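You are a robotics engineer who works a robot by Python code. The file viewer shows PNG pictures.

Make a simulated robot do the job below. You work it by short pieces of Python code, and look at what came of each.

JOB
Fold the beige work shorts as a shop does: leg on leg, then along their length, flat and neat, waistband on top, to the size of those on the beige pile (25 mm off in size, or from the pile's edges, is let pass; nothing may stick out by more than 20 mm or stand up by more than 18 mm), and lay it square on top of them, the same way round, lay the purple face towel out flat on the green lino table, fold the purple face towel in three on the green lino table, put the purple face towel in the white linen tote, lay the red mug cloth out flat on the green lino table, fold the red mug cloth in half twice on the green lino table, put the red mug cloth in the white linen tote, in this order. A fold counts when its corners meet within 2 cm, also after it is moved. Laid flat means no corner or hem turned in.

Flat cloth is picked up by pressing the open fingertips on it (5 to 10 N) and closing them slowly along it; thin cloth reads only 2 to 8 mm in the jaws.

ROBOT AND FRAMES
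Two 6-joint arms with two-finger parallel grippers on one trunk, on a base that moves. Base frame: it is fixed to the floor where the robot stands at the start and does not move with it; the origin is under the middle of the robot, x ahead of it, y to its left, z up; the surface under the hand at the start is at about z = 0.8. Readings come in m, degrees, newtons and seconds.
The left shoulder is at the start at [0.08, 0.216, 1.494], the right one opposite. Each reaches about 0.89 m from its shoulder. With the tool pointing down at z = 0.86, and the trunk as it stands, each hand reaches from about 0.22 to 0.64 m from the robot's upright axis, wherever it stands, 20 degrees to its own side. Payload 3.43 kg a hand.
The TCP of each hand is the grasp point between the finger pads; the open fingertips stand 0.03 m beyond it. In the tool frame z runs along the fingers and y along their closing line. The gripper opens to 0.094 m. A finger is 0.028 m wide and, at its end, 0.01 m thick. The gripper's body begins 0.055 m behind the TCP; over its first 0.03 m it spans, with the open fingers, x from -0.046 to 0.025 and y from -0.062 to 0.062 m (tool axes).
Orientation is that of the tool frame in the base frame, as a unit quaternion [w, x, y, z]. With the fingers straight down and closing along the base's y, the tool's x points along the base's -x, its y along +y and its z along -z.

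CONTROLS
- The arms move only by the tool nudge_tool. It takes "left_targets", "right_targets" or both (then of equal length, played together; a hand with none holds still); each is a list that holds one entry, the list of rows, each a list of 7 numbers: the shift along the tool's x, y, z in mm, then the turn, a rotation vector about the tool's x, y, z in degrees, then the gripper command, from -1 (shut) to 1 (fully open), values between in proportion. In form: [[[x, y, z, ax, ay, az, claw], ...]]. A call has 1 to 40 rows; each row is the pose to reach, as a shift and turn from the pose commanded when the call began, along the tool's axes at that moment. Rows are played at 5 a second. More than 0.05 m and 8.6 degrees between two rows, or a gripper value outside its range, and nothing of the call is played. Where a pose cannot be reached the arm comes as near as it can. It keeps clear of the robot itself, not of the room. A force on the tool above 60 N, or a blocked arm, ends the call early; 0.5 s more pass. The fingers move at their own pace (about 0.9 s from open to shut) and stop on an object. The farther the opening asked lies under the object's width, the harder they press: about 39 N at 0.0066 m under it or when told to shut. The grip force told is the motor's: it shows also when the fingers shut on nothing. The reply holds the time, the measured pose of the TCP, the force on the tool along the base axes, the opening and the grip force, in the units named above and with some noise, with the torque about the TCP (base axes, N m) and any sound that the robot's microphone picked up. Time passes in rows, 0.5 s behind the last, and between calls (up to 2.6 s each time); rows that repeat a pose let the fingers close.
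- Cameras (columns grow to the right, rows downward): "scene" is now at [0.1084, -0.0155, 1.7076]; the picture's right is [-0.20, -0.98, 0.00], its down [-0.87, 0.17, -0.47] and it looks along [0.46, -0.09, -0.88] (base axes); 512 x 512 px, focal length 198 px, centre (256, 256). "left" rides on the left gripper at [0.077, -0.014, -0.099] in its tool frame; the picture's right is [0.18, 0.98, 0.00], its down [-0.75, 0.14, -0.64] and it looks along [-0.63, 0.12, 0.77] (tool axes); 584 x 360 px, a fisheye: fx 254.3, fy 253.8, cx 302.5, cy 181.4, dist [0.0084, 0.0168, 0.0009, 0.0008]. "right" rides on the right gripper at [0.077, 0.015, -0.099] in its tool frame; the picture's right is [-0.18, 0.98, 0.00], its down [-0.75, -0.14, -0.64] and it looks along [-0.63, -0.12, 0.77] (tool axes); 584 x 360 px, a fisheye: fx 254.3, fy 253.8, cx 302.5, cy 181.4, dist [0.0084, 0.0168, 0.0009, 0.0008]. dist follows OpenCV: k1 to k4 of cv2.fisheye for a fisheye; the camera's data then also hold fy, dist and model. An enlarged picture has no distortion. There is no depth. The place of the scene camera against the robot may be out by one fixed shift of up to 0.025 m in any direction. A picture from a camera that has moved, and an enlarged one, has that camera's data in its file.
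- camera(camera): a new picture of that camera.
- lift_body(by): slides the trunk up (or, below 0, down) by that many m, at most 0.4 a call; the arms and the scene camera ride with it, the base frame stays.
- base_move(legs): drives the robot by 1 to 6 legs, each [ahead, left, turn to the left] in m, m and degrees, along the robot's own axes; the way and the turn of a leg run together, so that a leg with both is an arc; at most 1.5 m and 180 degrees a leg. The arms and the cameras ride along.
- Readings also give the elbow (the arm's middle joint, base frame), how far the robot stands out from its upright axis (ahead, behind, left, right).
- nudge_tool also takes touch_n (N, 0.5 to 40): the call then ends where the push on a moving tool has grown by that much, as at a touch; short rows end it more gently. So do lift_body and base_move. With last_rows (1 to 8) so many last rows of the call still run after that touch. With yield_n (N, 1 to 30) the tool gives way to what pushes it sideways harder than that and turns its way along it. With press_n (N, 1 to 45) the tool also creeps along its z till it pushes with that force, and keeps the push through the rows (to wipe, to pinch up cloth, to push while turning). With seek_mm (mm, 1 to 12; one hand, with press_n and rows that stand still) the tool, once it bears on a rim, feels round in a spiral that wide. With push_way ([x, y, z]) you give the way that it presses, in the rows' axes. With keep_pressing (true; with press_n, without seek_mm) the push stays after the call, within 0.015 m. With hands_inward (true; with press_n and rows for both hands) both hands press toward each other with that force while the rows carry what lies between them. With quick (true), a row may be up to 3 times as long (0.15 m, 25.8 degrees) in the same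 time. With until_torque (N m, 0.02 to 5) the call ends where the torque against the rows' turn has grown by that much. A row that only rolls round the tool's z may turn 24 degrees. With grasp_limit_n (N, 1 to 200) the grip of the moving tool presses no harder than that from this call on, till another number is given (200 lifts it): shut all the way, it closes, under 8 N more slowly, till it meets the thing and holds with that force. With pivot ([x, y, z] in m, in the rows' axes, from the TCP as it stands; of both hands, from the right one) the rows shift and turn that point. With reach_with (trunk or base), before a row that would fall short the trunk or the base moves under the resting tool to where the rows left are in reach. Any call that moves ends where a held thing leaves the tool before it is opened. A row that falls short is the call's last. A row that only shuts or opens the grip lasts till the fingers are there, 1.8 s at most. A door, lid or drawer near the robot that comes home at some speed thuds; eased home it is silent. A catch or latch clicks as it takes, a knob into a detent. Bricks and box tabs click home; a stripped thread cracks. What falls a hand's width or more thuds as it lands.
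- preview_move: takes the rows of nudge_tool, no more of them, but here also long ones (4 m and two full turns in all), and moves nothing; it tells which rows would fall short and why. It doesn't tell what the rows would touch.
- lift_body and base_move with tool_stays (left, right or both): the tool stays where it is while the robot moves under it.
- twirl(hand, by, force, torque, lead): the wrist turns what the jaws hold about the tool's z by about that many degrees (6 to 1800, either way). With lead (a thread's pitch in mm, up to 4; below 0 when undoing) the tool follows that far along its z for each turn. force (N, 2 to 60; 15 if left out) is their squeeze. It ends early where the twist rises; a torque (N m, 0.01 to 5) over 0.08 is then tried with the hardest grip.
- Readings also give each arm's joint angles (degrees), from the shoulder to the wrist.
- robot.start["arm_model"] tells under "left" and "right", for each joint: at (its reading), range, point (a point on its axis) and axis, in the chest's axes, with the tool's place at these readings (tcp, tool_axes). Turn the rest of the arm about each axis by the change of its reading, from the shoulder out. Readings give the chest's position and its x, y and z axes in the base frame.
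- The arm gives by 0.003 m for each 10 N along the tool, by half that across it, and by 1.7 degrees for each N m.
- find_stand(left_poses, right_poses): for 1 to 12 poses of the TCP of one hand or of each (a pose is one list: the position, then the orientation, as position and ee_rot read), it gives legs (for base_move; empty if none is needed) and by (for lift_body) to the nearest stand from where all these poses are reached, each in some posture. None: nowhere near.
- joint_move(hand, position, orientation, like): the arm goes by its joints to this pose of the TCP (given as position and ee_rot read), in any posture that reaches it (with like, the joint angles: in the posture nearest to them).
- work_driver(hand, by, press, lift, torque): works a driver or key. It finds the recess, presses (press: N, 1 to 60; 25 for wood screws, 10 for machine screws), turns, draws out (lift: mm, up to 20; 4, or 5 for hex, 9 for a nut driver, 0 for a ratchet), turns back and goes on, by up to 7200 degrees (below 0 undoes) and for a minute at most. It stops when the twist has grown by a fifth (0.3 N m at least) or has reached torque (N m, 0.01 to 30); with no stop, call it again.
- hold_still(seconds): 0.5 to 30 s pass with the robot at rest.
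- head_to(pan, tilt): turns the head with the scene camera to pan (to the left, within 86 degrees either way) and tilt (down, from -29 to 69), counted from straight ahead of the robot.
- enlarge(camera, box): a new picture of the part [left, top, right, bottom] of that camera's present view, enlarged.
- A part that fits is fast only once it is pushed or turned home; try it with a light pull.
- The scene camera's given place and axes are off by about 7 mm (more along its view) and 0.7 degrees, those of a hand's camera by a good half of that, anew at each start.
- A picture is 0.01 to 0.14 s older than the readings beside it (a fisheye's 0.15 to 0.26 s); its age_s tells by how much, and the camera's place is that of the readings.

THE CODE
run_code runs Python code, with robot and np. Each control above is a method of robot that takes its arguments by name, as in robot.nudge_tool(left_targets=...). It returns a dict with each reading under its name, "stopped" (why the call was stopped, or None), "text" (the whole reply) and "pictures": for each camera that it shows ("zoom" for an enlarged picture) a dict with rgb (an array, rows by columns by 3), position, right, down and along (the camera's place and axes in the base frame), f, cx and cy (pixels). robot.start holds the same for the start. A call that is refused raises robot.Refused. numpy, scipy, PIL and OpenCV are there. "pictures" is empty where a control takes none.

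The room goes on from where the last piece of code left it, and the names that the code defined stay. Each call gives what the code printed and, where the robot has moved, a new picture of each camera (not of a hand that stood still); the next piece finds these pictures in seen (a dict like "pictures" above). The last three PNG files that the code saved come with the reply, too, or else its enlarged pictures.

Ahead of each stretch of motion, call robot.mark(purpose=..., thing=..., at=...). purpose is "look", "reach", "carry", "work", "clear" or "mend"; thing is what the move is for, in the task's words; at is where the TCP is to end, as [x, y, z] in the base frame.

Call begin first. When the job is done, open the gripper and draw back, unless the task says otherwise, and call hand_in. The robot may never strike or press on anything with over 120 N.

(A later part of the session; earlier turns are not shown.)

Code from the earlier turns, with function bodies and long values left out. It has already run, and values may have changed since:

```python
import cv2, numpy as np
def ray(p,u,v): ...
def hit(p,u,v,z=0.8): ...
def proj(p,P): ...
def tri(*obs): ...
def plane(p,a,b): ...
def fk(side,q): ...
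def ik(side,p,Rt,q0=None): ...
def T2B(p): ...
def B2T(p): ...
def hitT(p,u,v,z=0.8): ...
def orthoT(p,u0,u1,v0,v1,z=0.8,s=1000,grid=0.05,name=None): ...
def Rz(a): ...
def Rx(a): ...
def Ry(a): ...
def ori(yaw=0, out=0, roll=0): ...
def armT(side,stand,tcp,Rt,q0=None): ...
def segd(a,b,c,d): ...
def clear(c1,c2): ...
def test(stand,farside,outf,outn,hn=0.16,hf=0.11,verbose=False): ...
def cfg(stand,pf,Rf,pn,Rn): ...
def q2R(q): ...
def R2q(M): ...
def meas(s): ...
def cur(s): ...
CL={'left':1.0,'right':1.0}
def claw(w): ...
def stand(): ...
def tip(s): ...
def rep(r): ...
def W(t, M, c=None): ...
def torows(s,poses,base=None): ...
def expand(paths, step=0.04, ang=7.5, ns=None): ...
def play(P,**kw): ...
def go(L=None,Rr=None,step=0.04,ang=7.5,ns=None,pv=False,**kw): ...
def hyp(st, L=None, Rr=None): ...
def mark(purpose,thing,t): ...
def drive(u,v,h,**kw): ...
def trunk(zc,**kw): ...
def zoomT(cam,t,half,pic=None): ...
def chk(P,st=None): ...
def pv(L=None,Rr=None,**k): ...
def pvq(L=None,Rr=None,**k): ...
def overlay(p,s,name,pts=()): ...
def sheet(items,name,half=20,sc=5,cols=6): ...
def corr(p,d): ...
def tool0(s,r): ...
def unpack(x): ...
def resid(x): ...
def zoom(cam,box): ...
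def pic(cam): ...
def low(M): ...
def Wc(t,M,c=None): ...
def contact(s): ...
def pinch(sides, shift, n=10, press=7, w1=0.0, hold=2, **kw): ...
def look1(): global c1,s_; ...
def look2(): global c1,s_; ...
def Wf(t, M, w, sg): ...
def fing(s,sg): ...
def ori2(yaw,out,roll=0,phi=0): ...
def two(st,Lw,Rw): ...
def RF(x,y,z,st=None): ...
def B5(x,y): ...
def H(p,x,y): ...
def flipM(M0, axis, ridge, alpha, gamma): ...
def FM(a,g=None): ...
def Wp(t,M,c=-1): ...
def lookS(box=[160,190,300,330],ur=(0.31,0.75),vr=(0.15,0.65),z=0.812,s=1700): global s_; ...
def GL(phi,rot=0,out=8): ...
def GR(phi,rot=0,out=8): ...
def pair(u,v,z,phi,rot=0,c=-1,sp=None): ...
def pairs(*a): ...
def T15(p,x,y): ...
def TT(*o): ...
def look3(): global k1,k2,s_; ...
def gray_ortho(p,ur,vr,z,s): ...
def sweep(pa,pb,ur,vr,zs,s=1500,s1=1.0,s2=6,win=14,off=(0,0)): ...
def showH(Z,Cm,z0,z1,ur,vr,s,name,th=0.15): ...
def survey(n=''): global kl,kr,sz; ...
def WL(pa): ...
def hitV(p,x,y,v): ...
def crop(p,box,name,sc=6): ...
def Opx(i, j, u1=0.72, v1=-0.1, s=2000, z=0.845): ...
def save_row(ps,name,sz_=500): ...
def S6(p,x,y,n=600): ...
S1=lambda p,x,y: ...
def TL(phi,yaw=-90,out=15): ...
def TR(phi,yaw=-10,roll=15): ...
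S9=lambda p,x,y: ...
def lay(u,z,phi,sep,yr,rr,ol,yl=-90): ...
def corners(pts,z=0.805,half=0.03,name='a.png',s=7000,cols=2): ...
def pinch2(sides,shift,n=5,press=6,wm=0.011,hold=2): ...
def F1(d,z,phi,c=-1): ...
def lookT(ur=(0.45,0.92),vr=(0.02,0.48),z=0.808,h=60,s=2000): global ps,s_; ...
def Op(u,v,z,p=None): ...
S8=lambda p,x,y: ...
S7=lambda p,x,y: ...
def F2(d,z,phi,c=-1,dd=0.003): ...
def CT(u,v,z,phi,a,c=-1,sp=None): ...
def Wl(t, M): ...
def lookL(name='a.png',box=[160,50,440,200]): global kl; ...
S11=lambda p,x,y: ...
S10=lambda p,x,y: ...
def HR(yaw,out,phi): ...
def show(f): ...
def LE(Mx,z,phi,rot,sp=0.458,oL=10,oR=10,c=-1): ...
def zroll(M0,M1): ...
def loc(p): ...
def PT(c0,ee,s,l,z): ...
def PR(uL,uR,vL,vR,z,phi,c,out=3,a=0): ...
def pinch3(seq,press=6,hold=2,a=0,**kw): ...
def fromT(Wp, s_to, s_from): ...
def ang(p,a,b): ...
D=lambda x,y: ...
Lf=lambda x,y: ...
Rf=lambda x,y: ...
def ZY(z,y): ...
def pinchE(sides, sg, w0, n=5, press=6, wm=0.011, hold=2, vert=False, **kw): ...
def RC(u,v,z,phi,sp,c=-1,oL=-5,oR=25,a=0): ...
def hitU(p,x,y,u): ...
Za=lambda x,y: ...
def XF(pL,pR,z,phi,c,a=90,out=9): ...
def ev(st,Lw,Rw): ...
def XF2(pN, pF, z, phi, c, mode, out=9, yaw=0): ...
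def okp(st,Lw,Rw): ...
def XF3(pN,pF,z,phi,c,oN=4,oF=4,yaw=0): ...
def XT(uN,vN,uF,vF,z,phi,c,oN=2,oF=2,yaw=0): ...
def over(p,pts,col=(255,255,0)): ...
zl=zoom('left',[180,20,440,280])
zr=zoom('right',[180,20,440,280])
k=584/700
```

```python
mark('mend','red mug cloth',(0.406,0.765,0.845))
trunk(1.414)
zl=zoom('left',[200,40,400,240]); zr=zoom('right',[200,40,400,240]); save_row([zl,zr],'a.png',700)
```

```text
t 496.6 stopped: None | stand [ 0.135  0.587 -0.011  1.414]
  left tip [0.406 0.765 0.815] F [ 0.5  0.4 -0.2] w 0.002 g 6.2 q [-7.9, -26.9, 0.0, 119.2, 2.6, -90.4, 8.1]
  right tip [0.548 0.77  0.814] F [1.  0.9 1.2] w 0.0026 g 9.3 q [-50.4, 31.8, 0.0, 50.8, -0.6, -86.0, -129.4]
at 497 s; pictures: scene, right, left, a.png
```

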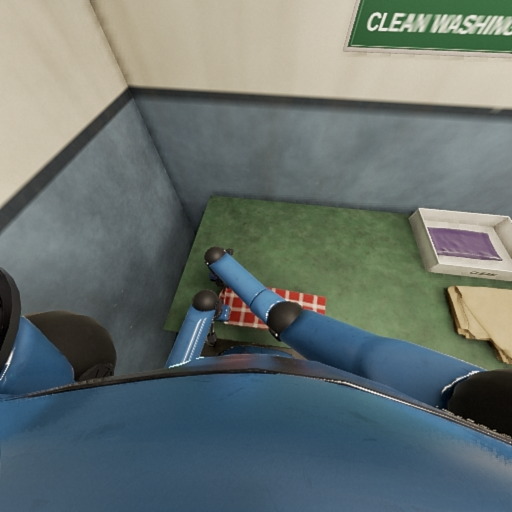

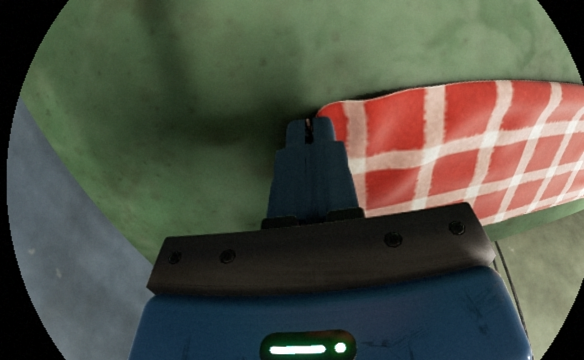

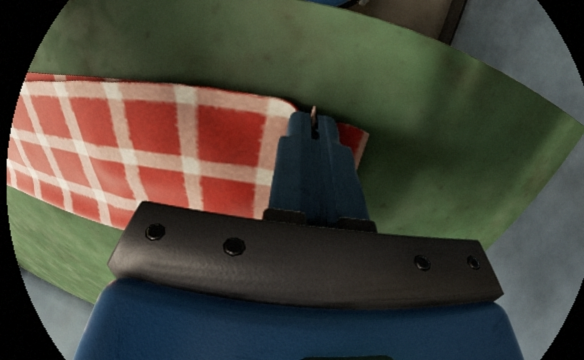

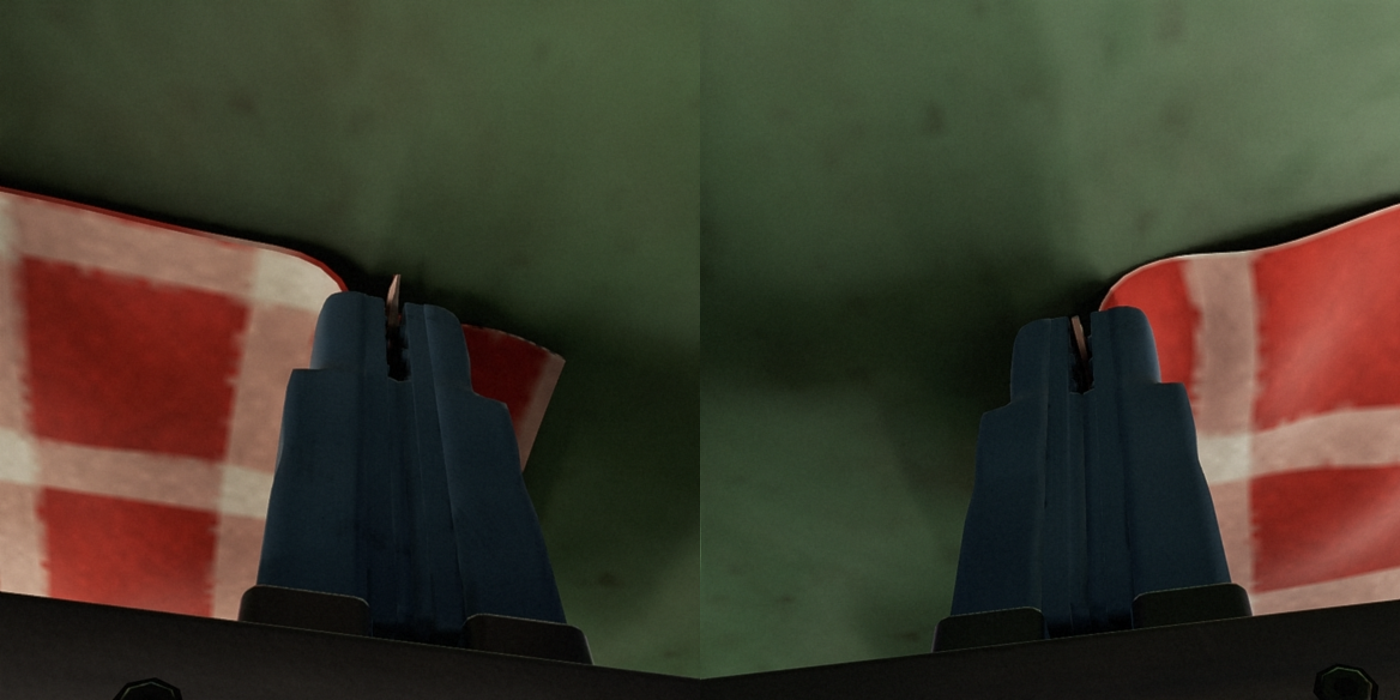

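```python
k=584/700
print('low corner',hitT(zl,565*k,359*k,0.802),'edge',hitT(zl,525*k,470*k,0.802),'near edge',hitT(zl,470*k,325*k,0.802))
print('top near edge',[hitT(zl,x*k,y*k,z) for x,y,z in ((0,188,0.803),(150,220,0.805),(270,245,0.81))])
print('stub',hitV(zl,397*k,275*k,0.765))
print(tip('left'),tip('right'))
save_row([zoom('left',[10,40,330,240]),zoom('right',[290,40,584,240])],'a.png',700)
```

```text
low corner [0.403 0.801 0.802] edge [0.431 0.803 0.802] near edge [0.399 0.781 0.802]
top near edge [array([0.391, 0.692, 0.803]), array([0.39 , 0.719, 0.805]), array([0.388, 0.742, 0.81 ])]
stub [0.393 0.765 0.8  ]
[0.406 0.765 0.815] [0.548 0.77  0.814]
at 497 s; pictures: a.png
```

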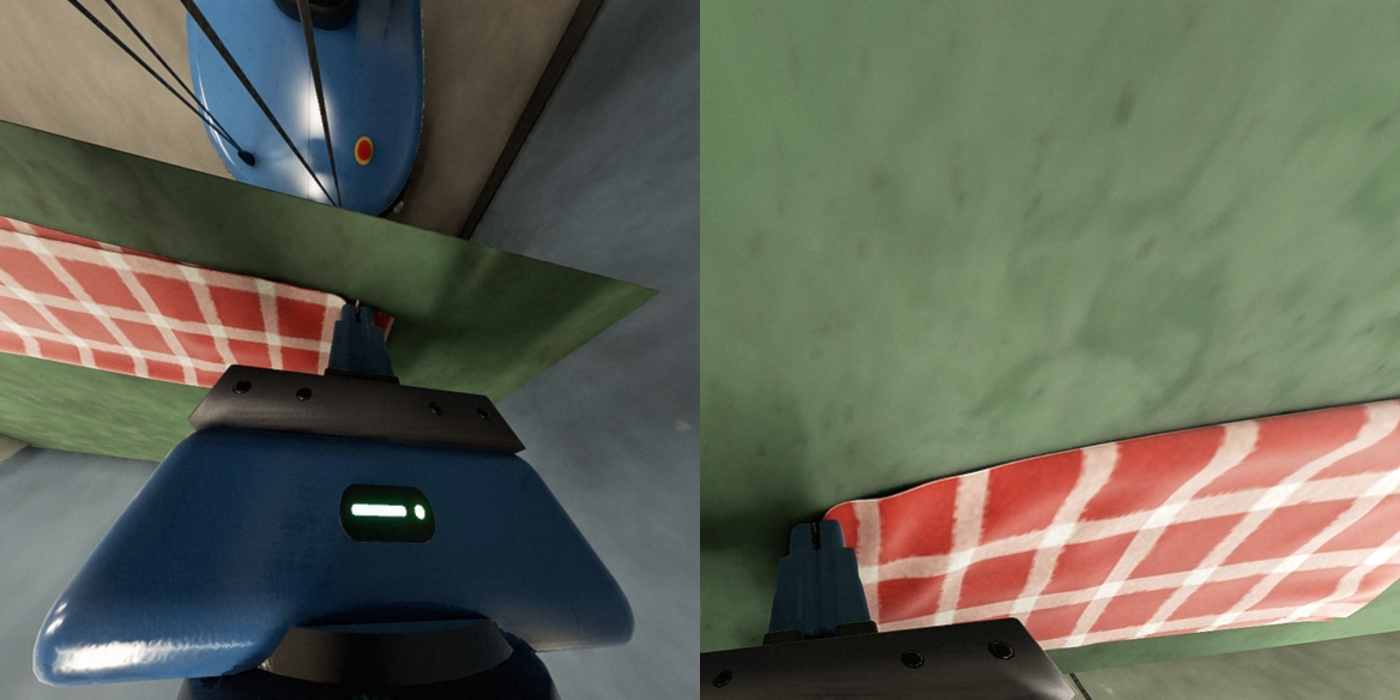

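```python
def WI(Q,w,M,sg,c=None):
    # pose with the inner finger's gap-side tip edge (on the tool's sg*y side) at Q
    return W(np.array(Q)-sg*M[:,1]*w/2,M,claw(w) if c is None else c)
Q=np.array([0.4195,0.7725,0.8045])
way=[WI(Q+[0,0,0.005],0.002,GL(0,90,1),-1,-1),WI(Q,0.002,GL(2,90,1),-1,-1),WI(Q,0.013,GL(3,90,1),-1),WI(Q,0.025,GL(2,90,1),-1)]
t,P=pvq(way,None,ns=[2,1,1,1]); print(t,len(P['left']))
if t.startswith('every'):
    mark('mend','red mug cloth',(0.4195,0.785,0.835))
    play(P); print(fing('left',1),fing('left',-1))
    zl=zoom('left',[230,60,390,220]); save_row([zl],'a.png',700)
```

```text
every row is in reach 5
t 498.2 stopped: None | stand [ 0.135  0.587 -0.011  1.414]
  left tip [0.42  0.785 0.804] F [ 0.1 -2.8  1.3] w 0.0251 g 0.0 q [-6.9, -24.5, 0.0, 115.8, -1.9, -90.5, 6.9]
  right tip [0.548 0.77  0.814] F [1.3 0.9 1.4] w 0.0026 g 9.4 q [-50.4, 31.9, 0.0, 50.8, -0.6, -85.9, -129.4]
   left joints allow a turn about the tool's z of: [180.0, -160.0]
[0.414 0.798 0.805] [0.414 0.773 0.804]
at 498 s; pictures: scene, left, a.png
```

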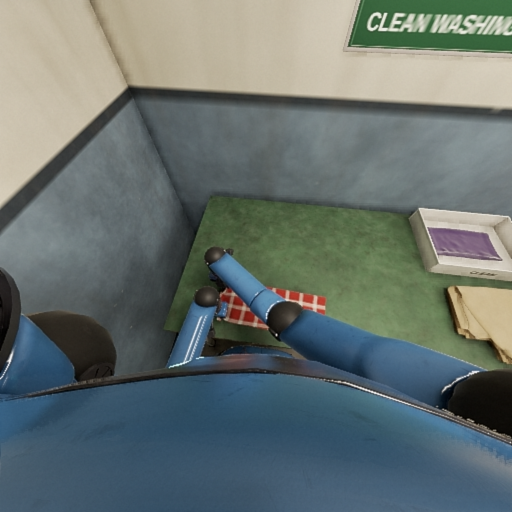

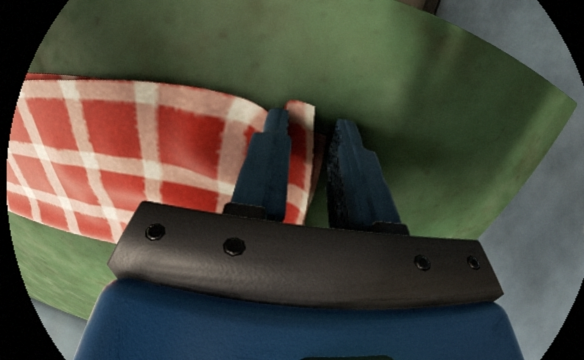

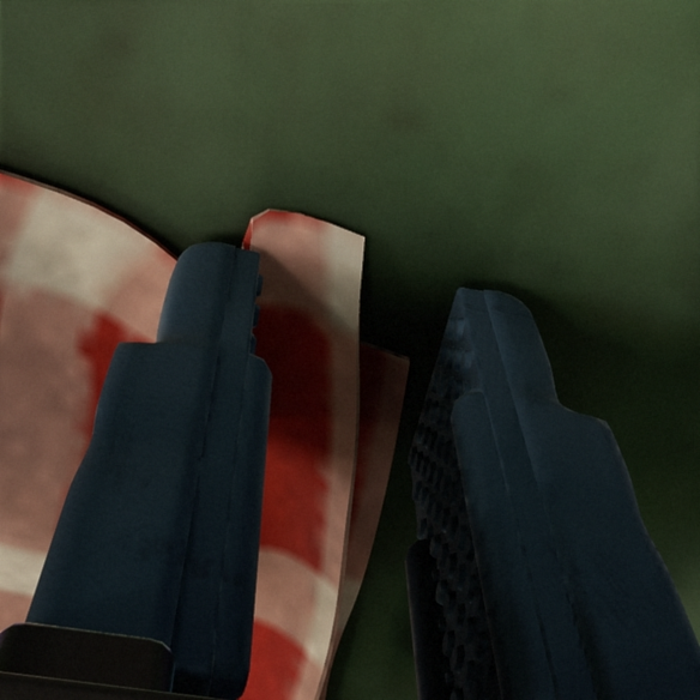

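```python
k=584/700
for nm,x,y in (('bot corner',408,358),('bot edge',385,490),('bot edge2',345,625),('top corner',365,237),('top edge',357,450),('top edge2',343,610),('kink',270,210),('top near',0,170),('top near2',180,258)):
    print(nm,[hitT(zl,x*k,y*k,z)[:2] for z in (0.802,0.81,0.82)])
gl=[(u,v,0.802) for u in (0.39,0.40,0.41,0.42,0.43,0.44) for v in (0.76,0.77,0.78,0.79,0.80)]
d=over(zl,gl); d['rgb']=np.clip((d['rgb']/255.)**0.55*255,0,255).astype(np.uint8)
save_row([d],'a.png',900)
lookT((0.34,0.62),(0.62,0.90),0.803,40,3000); import shutil; shutil.copy('a.png','b.png'); save_row([d],'a.png',900)
```

```text
bot corner [array([0.418, 0.795]), array([0.413, 0.793]), array([0.408, 0.791])]
bot edge [array([0.442, 0.797]), array([0.436, 0.795]), array([0.428, 0.793])]
bot edge2 [array([0.473, 0.797]), array([0.465, 0.795]), array([0.455, 0.793])]
top corner [array([0.401, 0.785]), array([0.398, 0.784]), array([0.393, 0.782])]
top edge [array([0.435, 0.791]), array([0.429, 0.79 ]), array([0.422, 0.788])]
top edge2 [array([0.47 , 0.796]), array([0.462, 0.794]), array([0.452, 0.792])]
kink [array([0.4  , 0.772]), array([0.396, 0.772]), array([0.392, 0.771])]
top near [array([0.4  , 0.738]), array([0.397, 0.74 ]), array([0.393, 0.742])]
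top near2 [array([0.408, 0.762]), array([0.404, 0.762]), array([0.399, 0.762])]
at 498 s; pictures: b.png, a.png
```

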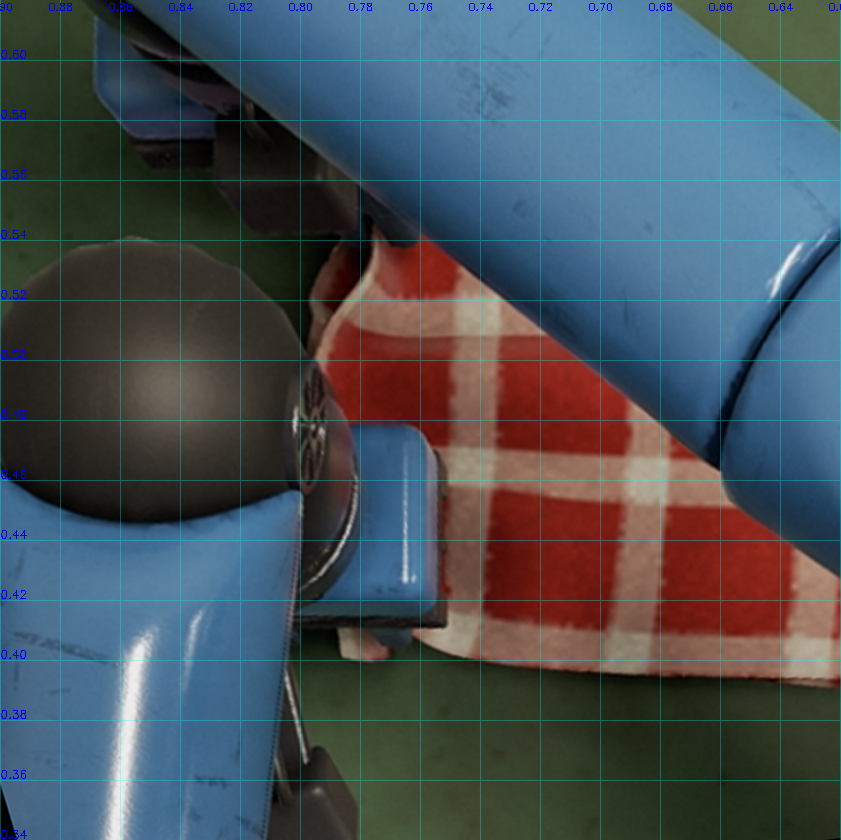

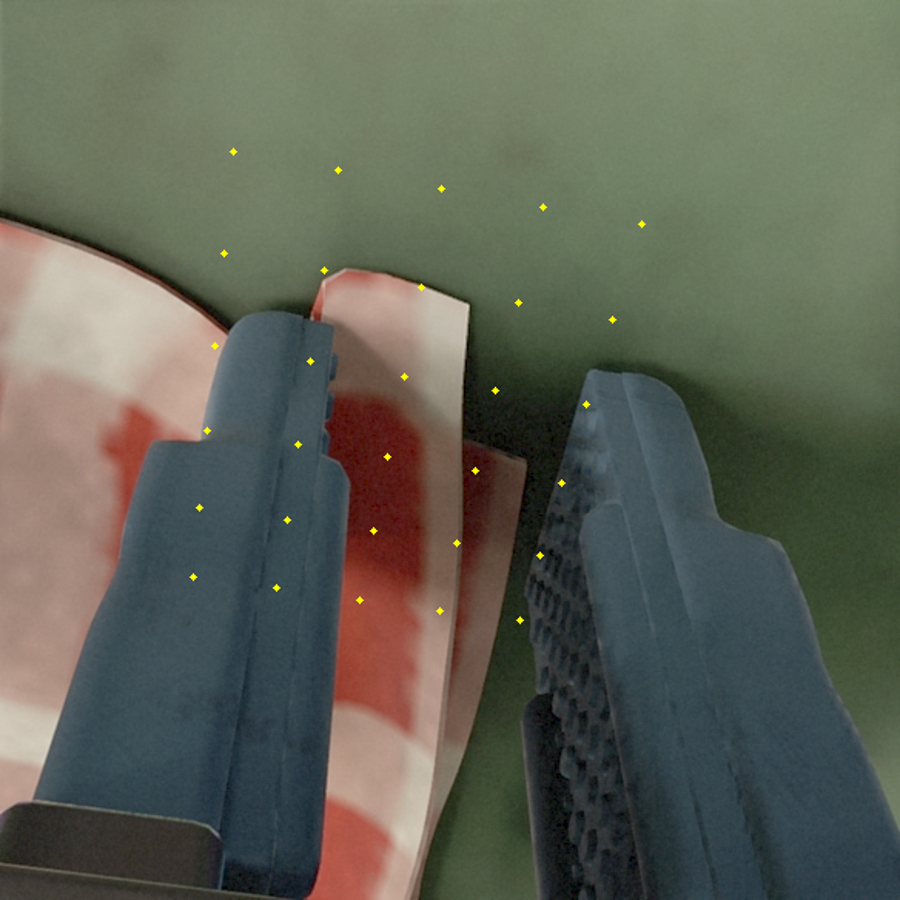

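```python
def WO(Q,w,M,sg,c=None):
    # pose with the outer finger's gap-side tip edge (on the tool's -sg*y side) at Q
    return W(np.array(Q)+sg*M[:,1]*w/2,M,claw(w) if c is None else c)
Md=GL(-11,90,1)
Q=np.array([0.424,0.7895,0.8030])
way=[WO([0.4205,0.795,0.8055],0.022,GL(-5,90,1),-1),WO(Q+[0,0,0.002],0.018,Md,-1),WO(Q,0.018,Md,-1)]
t,P=pvq(way,None); print(t,len(P['left']))
if t.startswith('every'):
    mark('mend','red mug cloth',(0.424,0.785,0.835))
    play(P); print(fing('left',1),fing('left',-1))
    zl=zoom('left',[230,60,390,220]); d=dict(zl); d['rgb']=np.clip((d['rgb']/255.)**0.55*255,0,255).astype(np.uint8); save_row([d],'a.png',800)
```

```text
every row is in reach 3
t 499.0 stopped: None | stand [ 0.135  0.587 -0.011  1.414]
  left tip [0.425 0.781 0.805] F [-1.6 -0.   2.2] w 0.0182 g 0.1 q [6.3, -23.6, 0.0, 114.6, 10.9, -91.1, -6.0]
  right tip [0.548 0.77  0.814] F [1.2 0.9 1.3] w 0.0026 g 9.7 q [-50.4, 31.9, 0.0, 50.8, -0.6, -85.9, -129.4]
   left joints allow a turn about the tool's z of: [160.0, -170.0]
[0.42  0.79  0.803] [0.42  0.772 0.806]
at 499 s; pictures: scene, left, a.png
```

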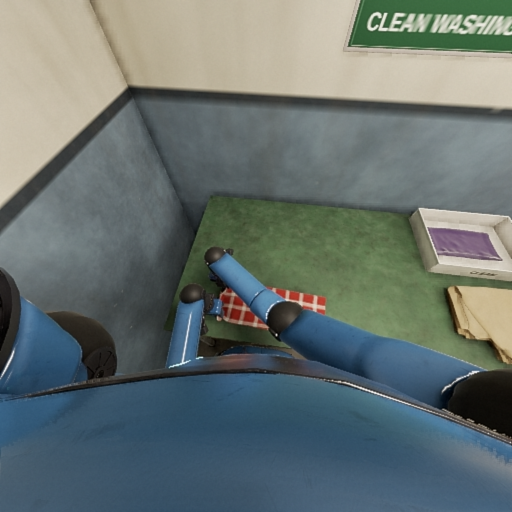

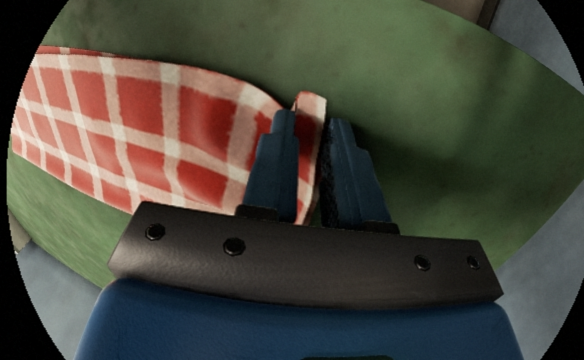

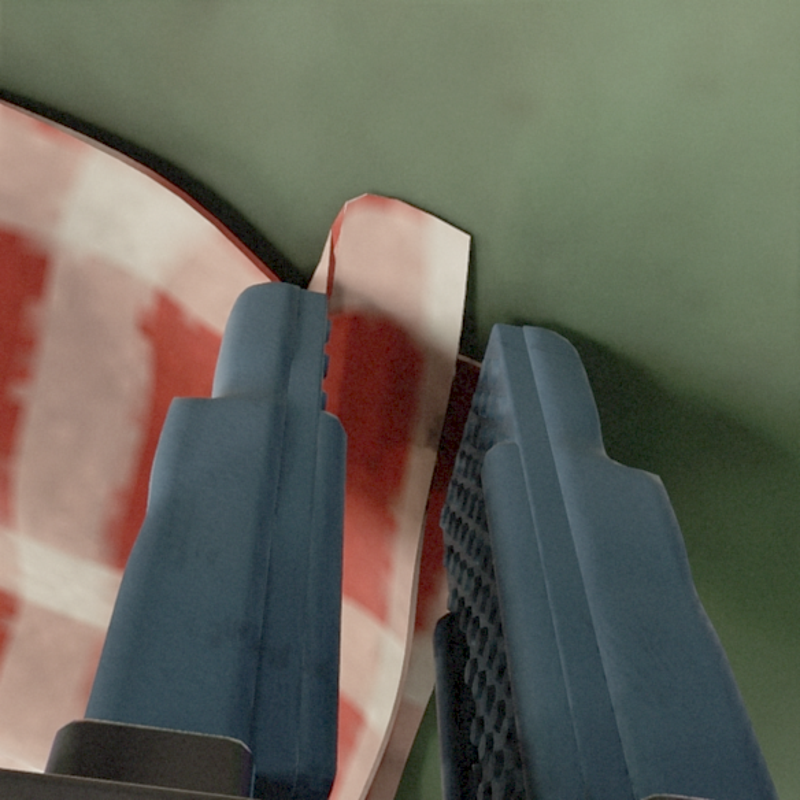

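```python
p,M=cur('left'); c=CL['left']
rows=[(p,M,c)]*2+[(p+np.array([-d,0,0]),M,c) for d in (0.005,0.011,0.017,0.022)]
mark('mend','red mug cloth',p+np.array([-0.022,0,0]))
play({'left':rows},press_n=6,push_way=[float(x) for x in M.T@np.array([0,0,-1.])])
print(fing('left',1),fing('left',-1))
def gam(p,g=0.55):
    d=dict(p); d['rgb']=np.clip((d['rgb']/255.)**g*255,0,255).astype(np.uint8); return d
zl=zoom('left',[230,60,390,220]); save_row([gam(zl)],'b.png',800)
lookT((0.34,0.62),(0.62,0.90),0.803,40,3000)
```

```text
t 500.7 stopped: None | stand [ 0.135  0.586 -0.011  1.414]
  left tip [0.404 0.781 0.804] F [ 1.5 -1.6  5.4] w 0.0182 g 0.1 q [6.8, -27.1, 0.0, 116.7, 10.7, -89.6, -6.7]
  right tip [0.548 0.77  0.814] F [1.1 0.9 1.3] w 0.0026 g 9.6 q [-50.4, 31.9, 0.0, 50.8, -0.6, -85.9, -129.4]
   left joints allow a turn about the tool's z of: [160.0, -180.0]
[0.398 0.79  0.803] [0.398 0.772 0.806]
at 501 s; pictures: scene, left, b.png, a.png
```

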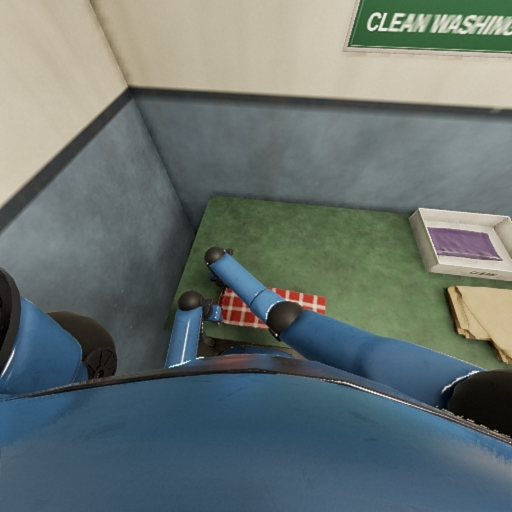

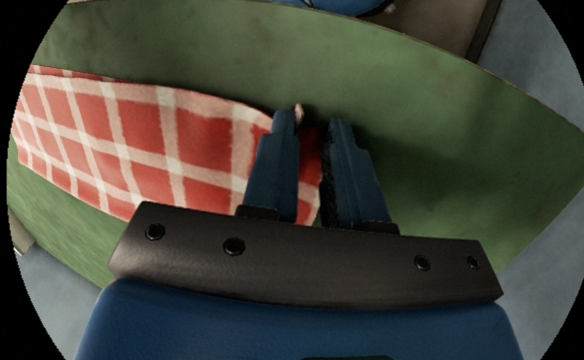

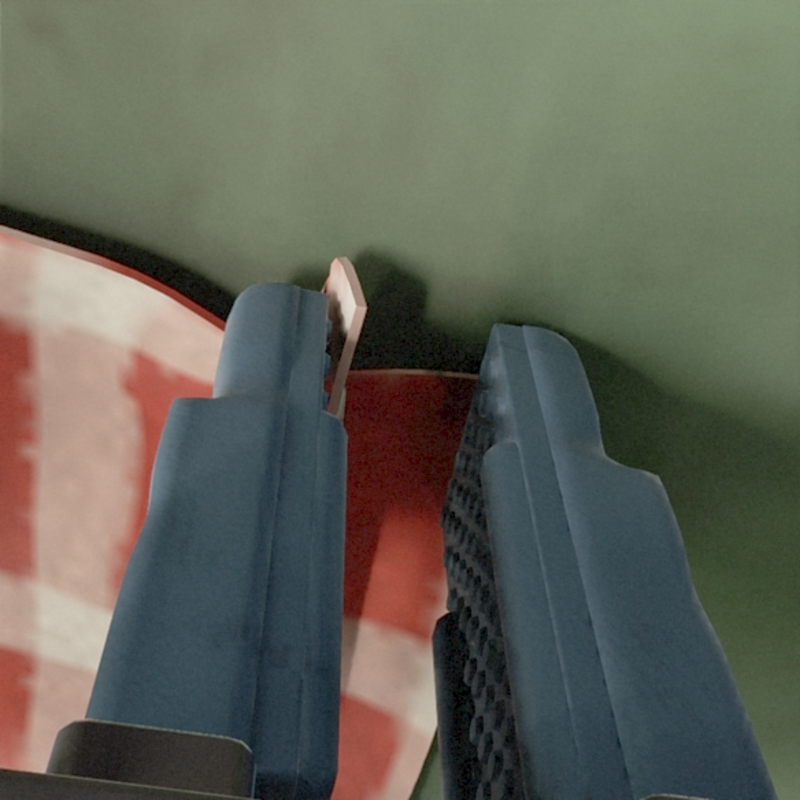

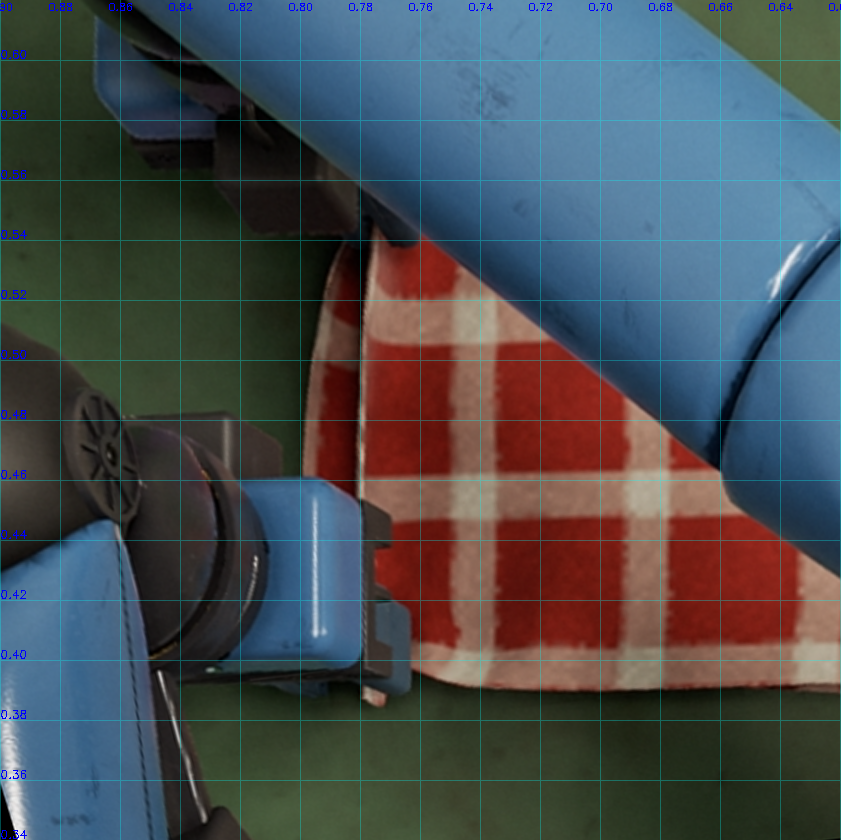

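```python
p,M=cur('left'); c=CL['left']; pr_,Mr=cur('right')
P={'left':[(p+np.array([-d,0,0]),M,c) for d in (0.002,0.005,0.008)],'right':[(pr_+np.array([0,0.001,-d]),Mr,-1) for d in (0.005,0.008,0.009)]}
mark('mend','red mug cloth',p+np.array([-0.008,0,0]))
play(P)
print(fing('left',1),fing('left',-1))
zl=zoom('left',[230,60,390,220]); save_row([gam(zl)],'b.png',800)
lookT((0.34,0.62),(0.62,0.90),0.803,40,3000)
```

```text
t 501.6 stopped: None | stand [ 0.134  0.586 -0.011  1.414]
  left tip [0.396 0.78  0.805] F [ 3.4 -0.5  5.1] w 0.0178 g 0.1 q [7.6, -28.2, 0.0, 117.3, 11.1, -89.4, -7.6]
  right tip [0.547 0.771 0.805] F [-1.7  1.8  1.2] w 0.0026 g 9.8 q [-50.5, 32.7, 0.0, 47.7, -0.6, -83.7, -129.3]
   left joints allow a turn about the tool's z of: [160.0, -180.0] / right joints allow a turn about the tool's z of: [300.0, -40.0]
[0.39  0.789 0.803] [0.39  0.772 0.806]
at 502 s; pictures: scene, right, left, b.png, a.png
```

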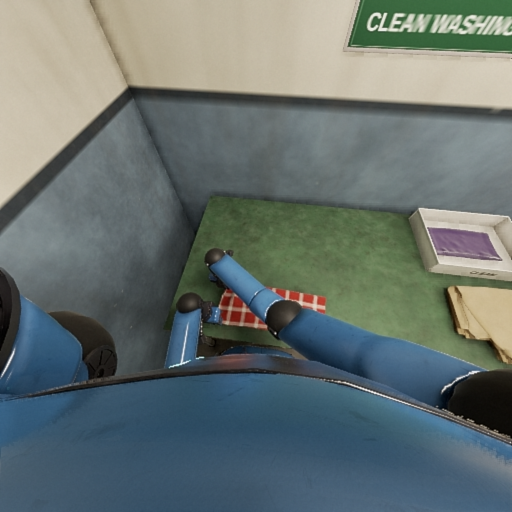

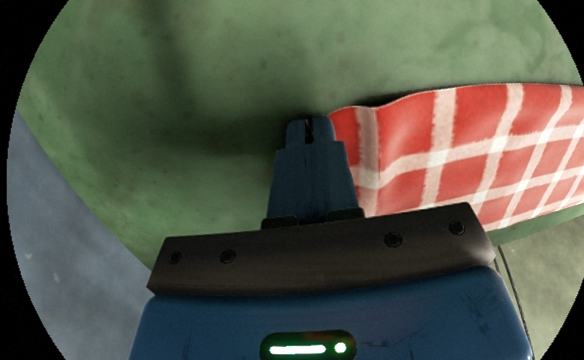

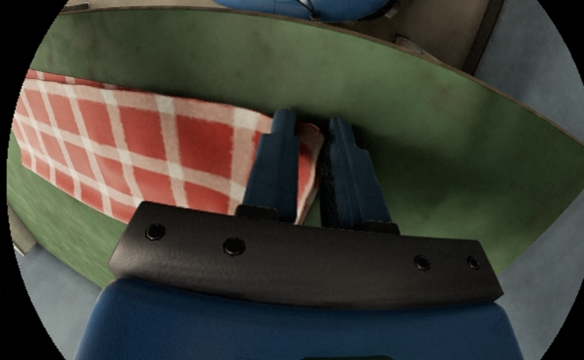

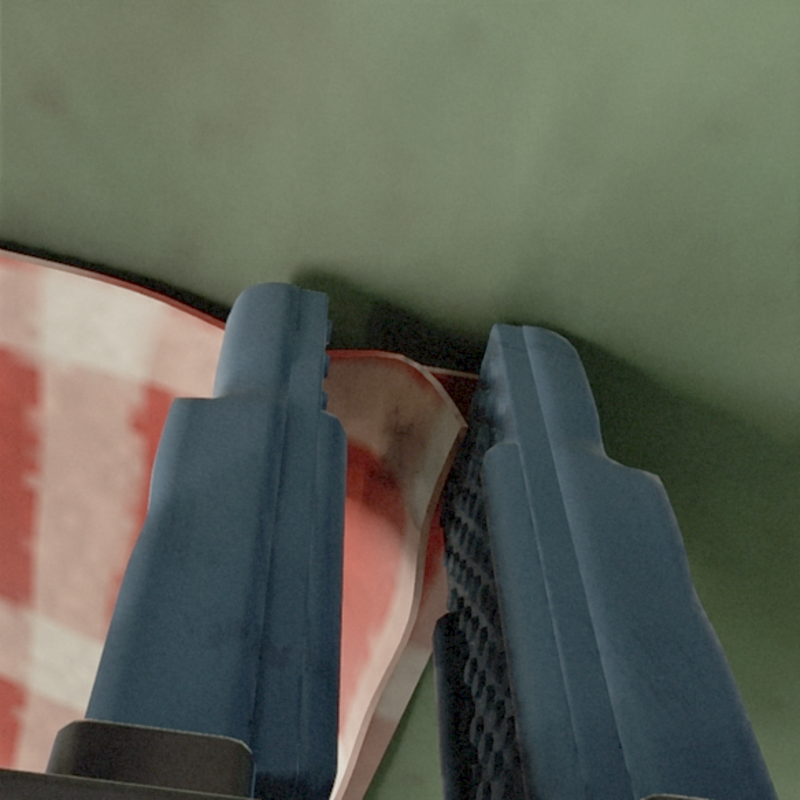

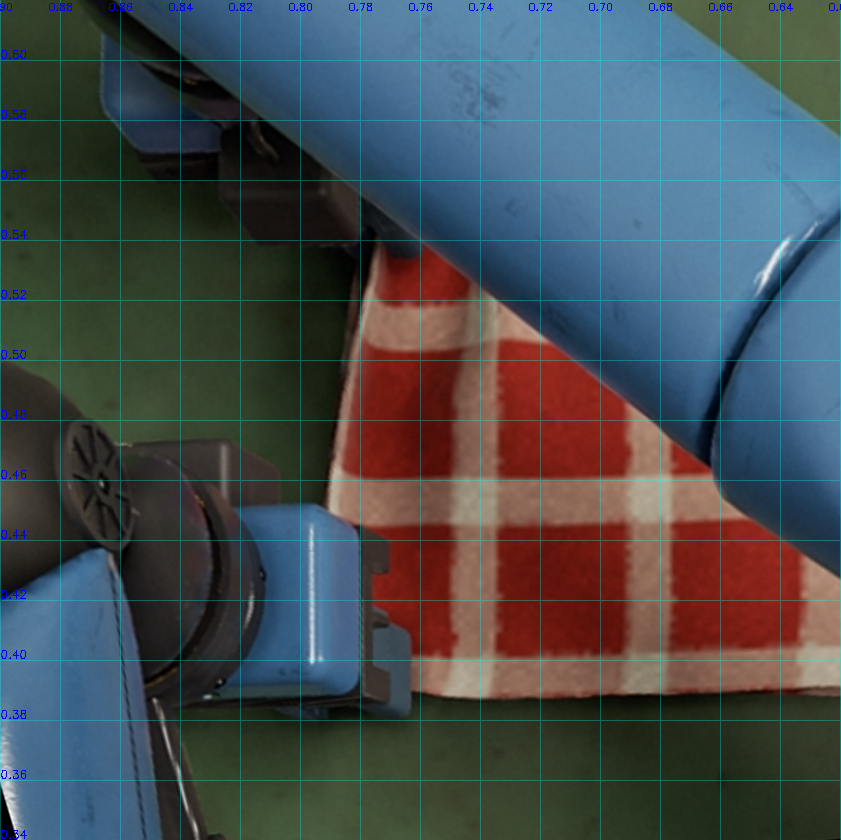

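```python
p,M=cur('left'); w0=0.018
Qc=p+0.03*M[:,2]+M[:,1]*(w0/2+0.006)     # contact on the hem, under the outer finger
def WOc(w,phi):
    M=GL(phi,90,1); return W(Qc-M[:,1]*(w/2+0.006),M,claw(w))
rows=[WOc(0.023,-11),WOc(0.028,-10),WOc(0.028,-6),WOc(0.028,-2.5),WOc(0.028,-2.5)]
mark('mend','red mug cloth',rows[-1][0])
play({'left':rows},press_n=8,push_way=[float(x) for x in M.T@np.array([0,0,-1.])])
print(fing('left',1),fing('left',-1),meas('left')[1][:,1])
zl=zoom('left',[230,60,390,220]); save_row([gam(zl)],'b.png',800)
```

```text
t 503.0 stopped: None | stand [ 0.134  0.586 -0.011  1.414]
  left tip [0.395 0.775 0.802] F [1.6 1.5 9.2] w 0.0281 g 0.2 q [-4.9, -28.3, 0.0, 117.7, 2.7, -88.1, 5.0]
  right tip [0.547 0.771 0.805] F [-2.1  1.9  1. ] w 0.0026 g 9.8 q [-50.5, 32.7, 0.0, 47.7, -0.5, -83.7, -129.4]
   left joints allow a turn about the tool's z of: [170.0, -160.0]
[0.391 0.789 0.802] [0.391 0.761 0.803] [-0.002  0.999 -0.05 ]
at 503 s; pictures: scene, left, b.png
```

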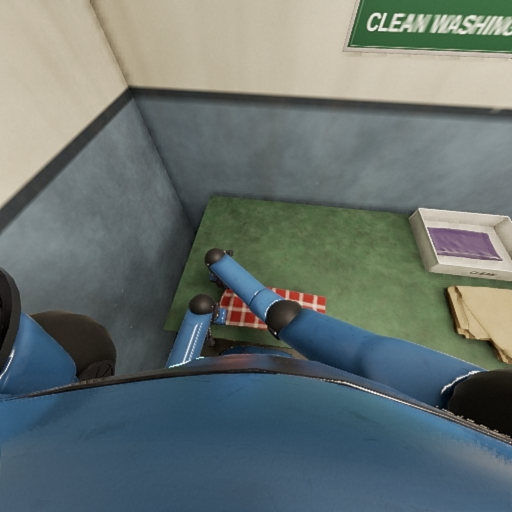

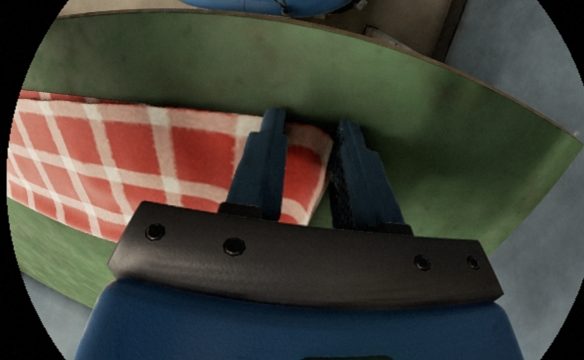

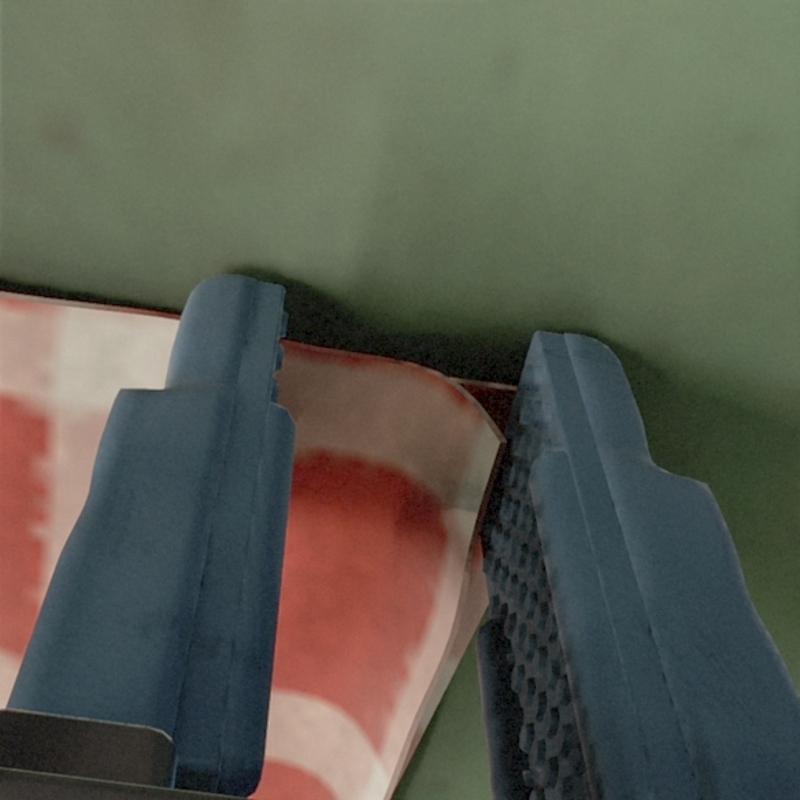

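```python
p,M=cur('left'); Qi=p+0.03*M[:,2]-M[:,1]*0.014
seq=[(0.0235,-3.2),(0.019,-3.8),(0.015,-4.6),(0.011,-5.8)]
rows=[WI(Qi,w,GL(ph,90,1),-1) for w,ph in seq]+[WI(Qi,0.004,GL(-8,90,1),-1,-1)]*3
mark('mend','red mug cloth',rows[-1][0])
play({'left':rows},press_n=8,push_way=[float(x) for x in M.T@np.array([0,0,-1.])])
zl=zoom('left',[230,60,390,220]); save_row([gam(zl)],'b.png',800)
lookT((0.34,0.62),(0.62,0.90),0.803,40,3000)
```

```text
t 505.0 stopped: None | stand [ 0.133  0.585 -0.029  1.414]
  left tip [0.396 0.762 0.807] F [ 1.8 -4.  14.8] w 0.002 g 38.4 q [-1.5, -28.4, 0.0, 118.2, 8.5, -88.5, 1.4]
  right tip [0.547 0.769 0.805] F [-0.2  2.1  0.5] w 0.0026 g 9.9 q [-50.5, 32.7, 0.0, 47.6, -0.6, -83.6, -129.3]
   left joints allow a turn about the tool's z of: [170.0, -170.0]
at 505 s; pictures: scene, left, b.png, a.png
```

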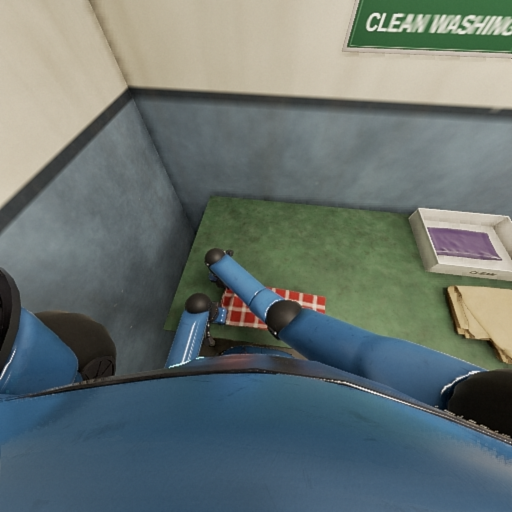

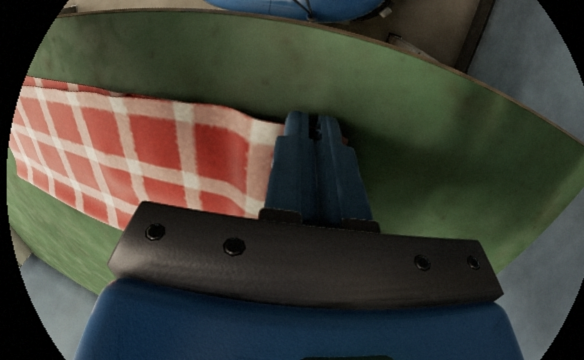

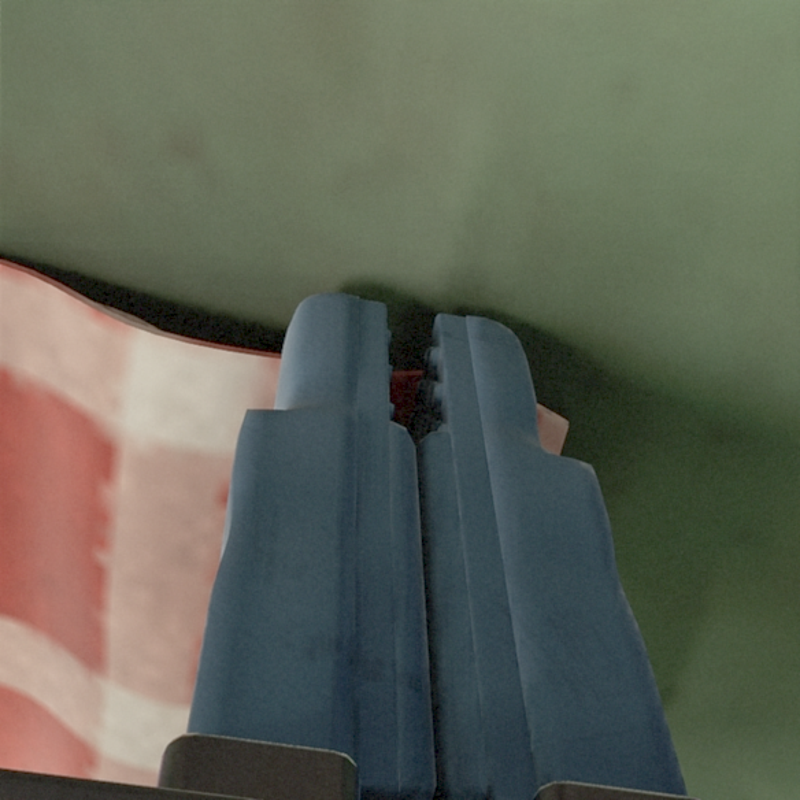

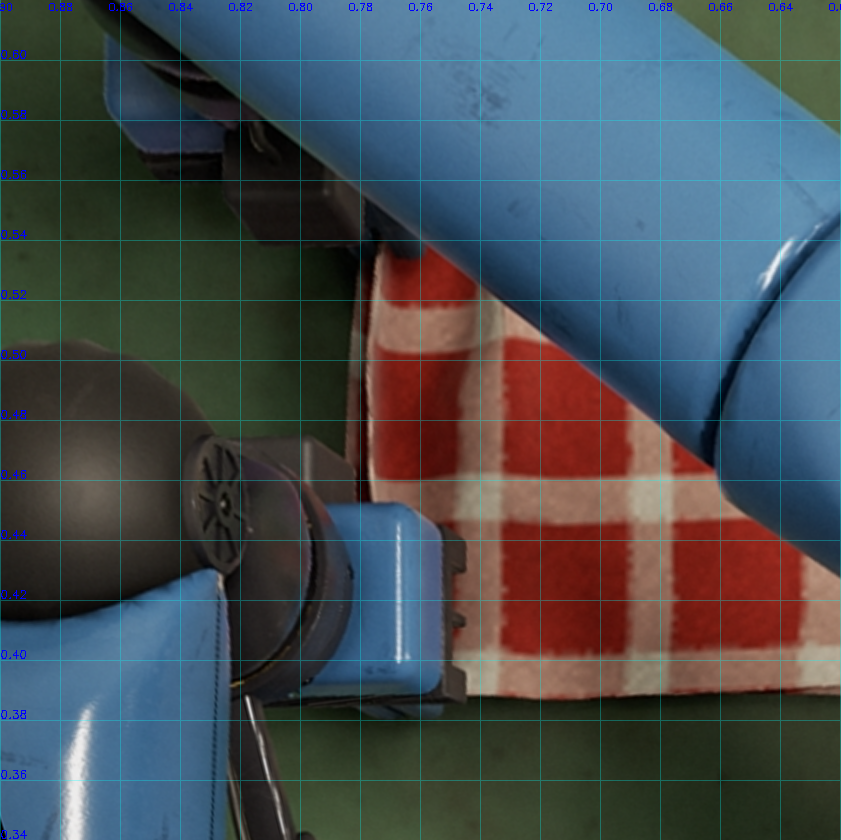

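```python
k=584/800
print([hitT(zl,568*k,420*k,z) for z in (0.802,0.805)], hitT(zl,405*k,372*k,0.802))
print(fing('left',1),fing('left',-1))
z1=zoom('left',[280,100,345,165]); 
ps=pic('scene'); x,y=proj(ps,T2B([0.47,0.775,0.81])); z2=zoom('scene',[x-16,y-16,x+16,y+16])
save_row([gam(z1,0.45),gam(z2,0.7)],'b.png',750)
```

```text
[array([0.393, 0.784, 0.802]), array([0.391, 0.784, 0.805])] [0.391 0.763 0.802]
[0.39  0.763 0.807] [0.39  0.761 0.808]
at 505 s; pictures: b.png
```

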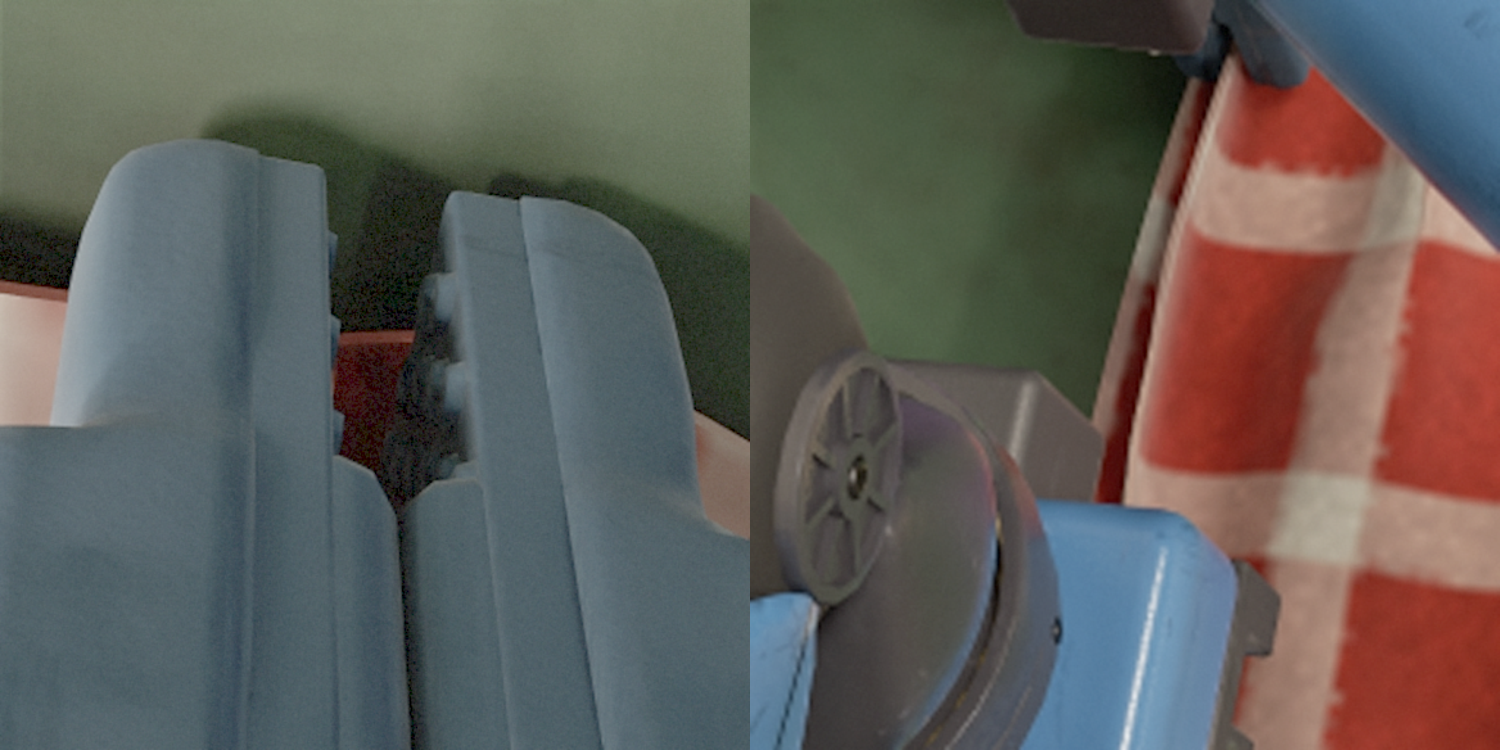

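```python
c56=claw(0.056)
way=[W((0.396,0.763,0.809),GL(-6,90,1),claw(0.03)),W((0.396,0.766,0.811),GL(-3,90,1),c56),W((0.398,0.768,0.820),GL(0,90,1),c56),W((0.404,0.764,0.836),GL(0,90,1),c56)]
t,P=pvq(way,None); print(t,len(P['left']))
mark('mend','red mug cloth',(0.404,0.764,0.866))
play(P)
zl=zoom('left',[210,40,410,240]); save_row([gam(zl,0.7)],'b.png',800)
lookT((0.34,0.62),(0.62,0.90),0.803,40,3000)
```

```text
every row is in reach 4
t 506.5 stopped: None | stand [ 0.135  0.587 -0.011  1.414]
  left tip [0.403 0.765 0.83 ] F [-0.8 -1.7 -0.4] w 0.0561 g 0.0 q [-11.5, -26.8, 0.0, 121.8, -0.2, -94.3, 11.4]
  right tip [0.547 0.771 0.805] F [-0.4  1.   0.8] w 0.0026 g 9.1 q [-50.5, 32.7, 0.0, 47.8, -0.6, -83.7, -129.3]
   left joints allow a turn about the tool's z of: [180.0, -160.0]
at 507 s; pictures: scene, left, b.png, a.png
```

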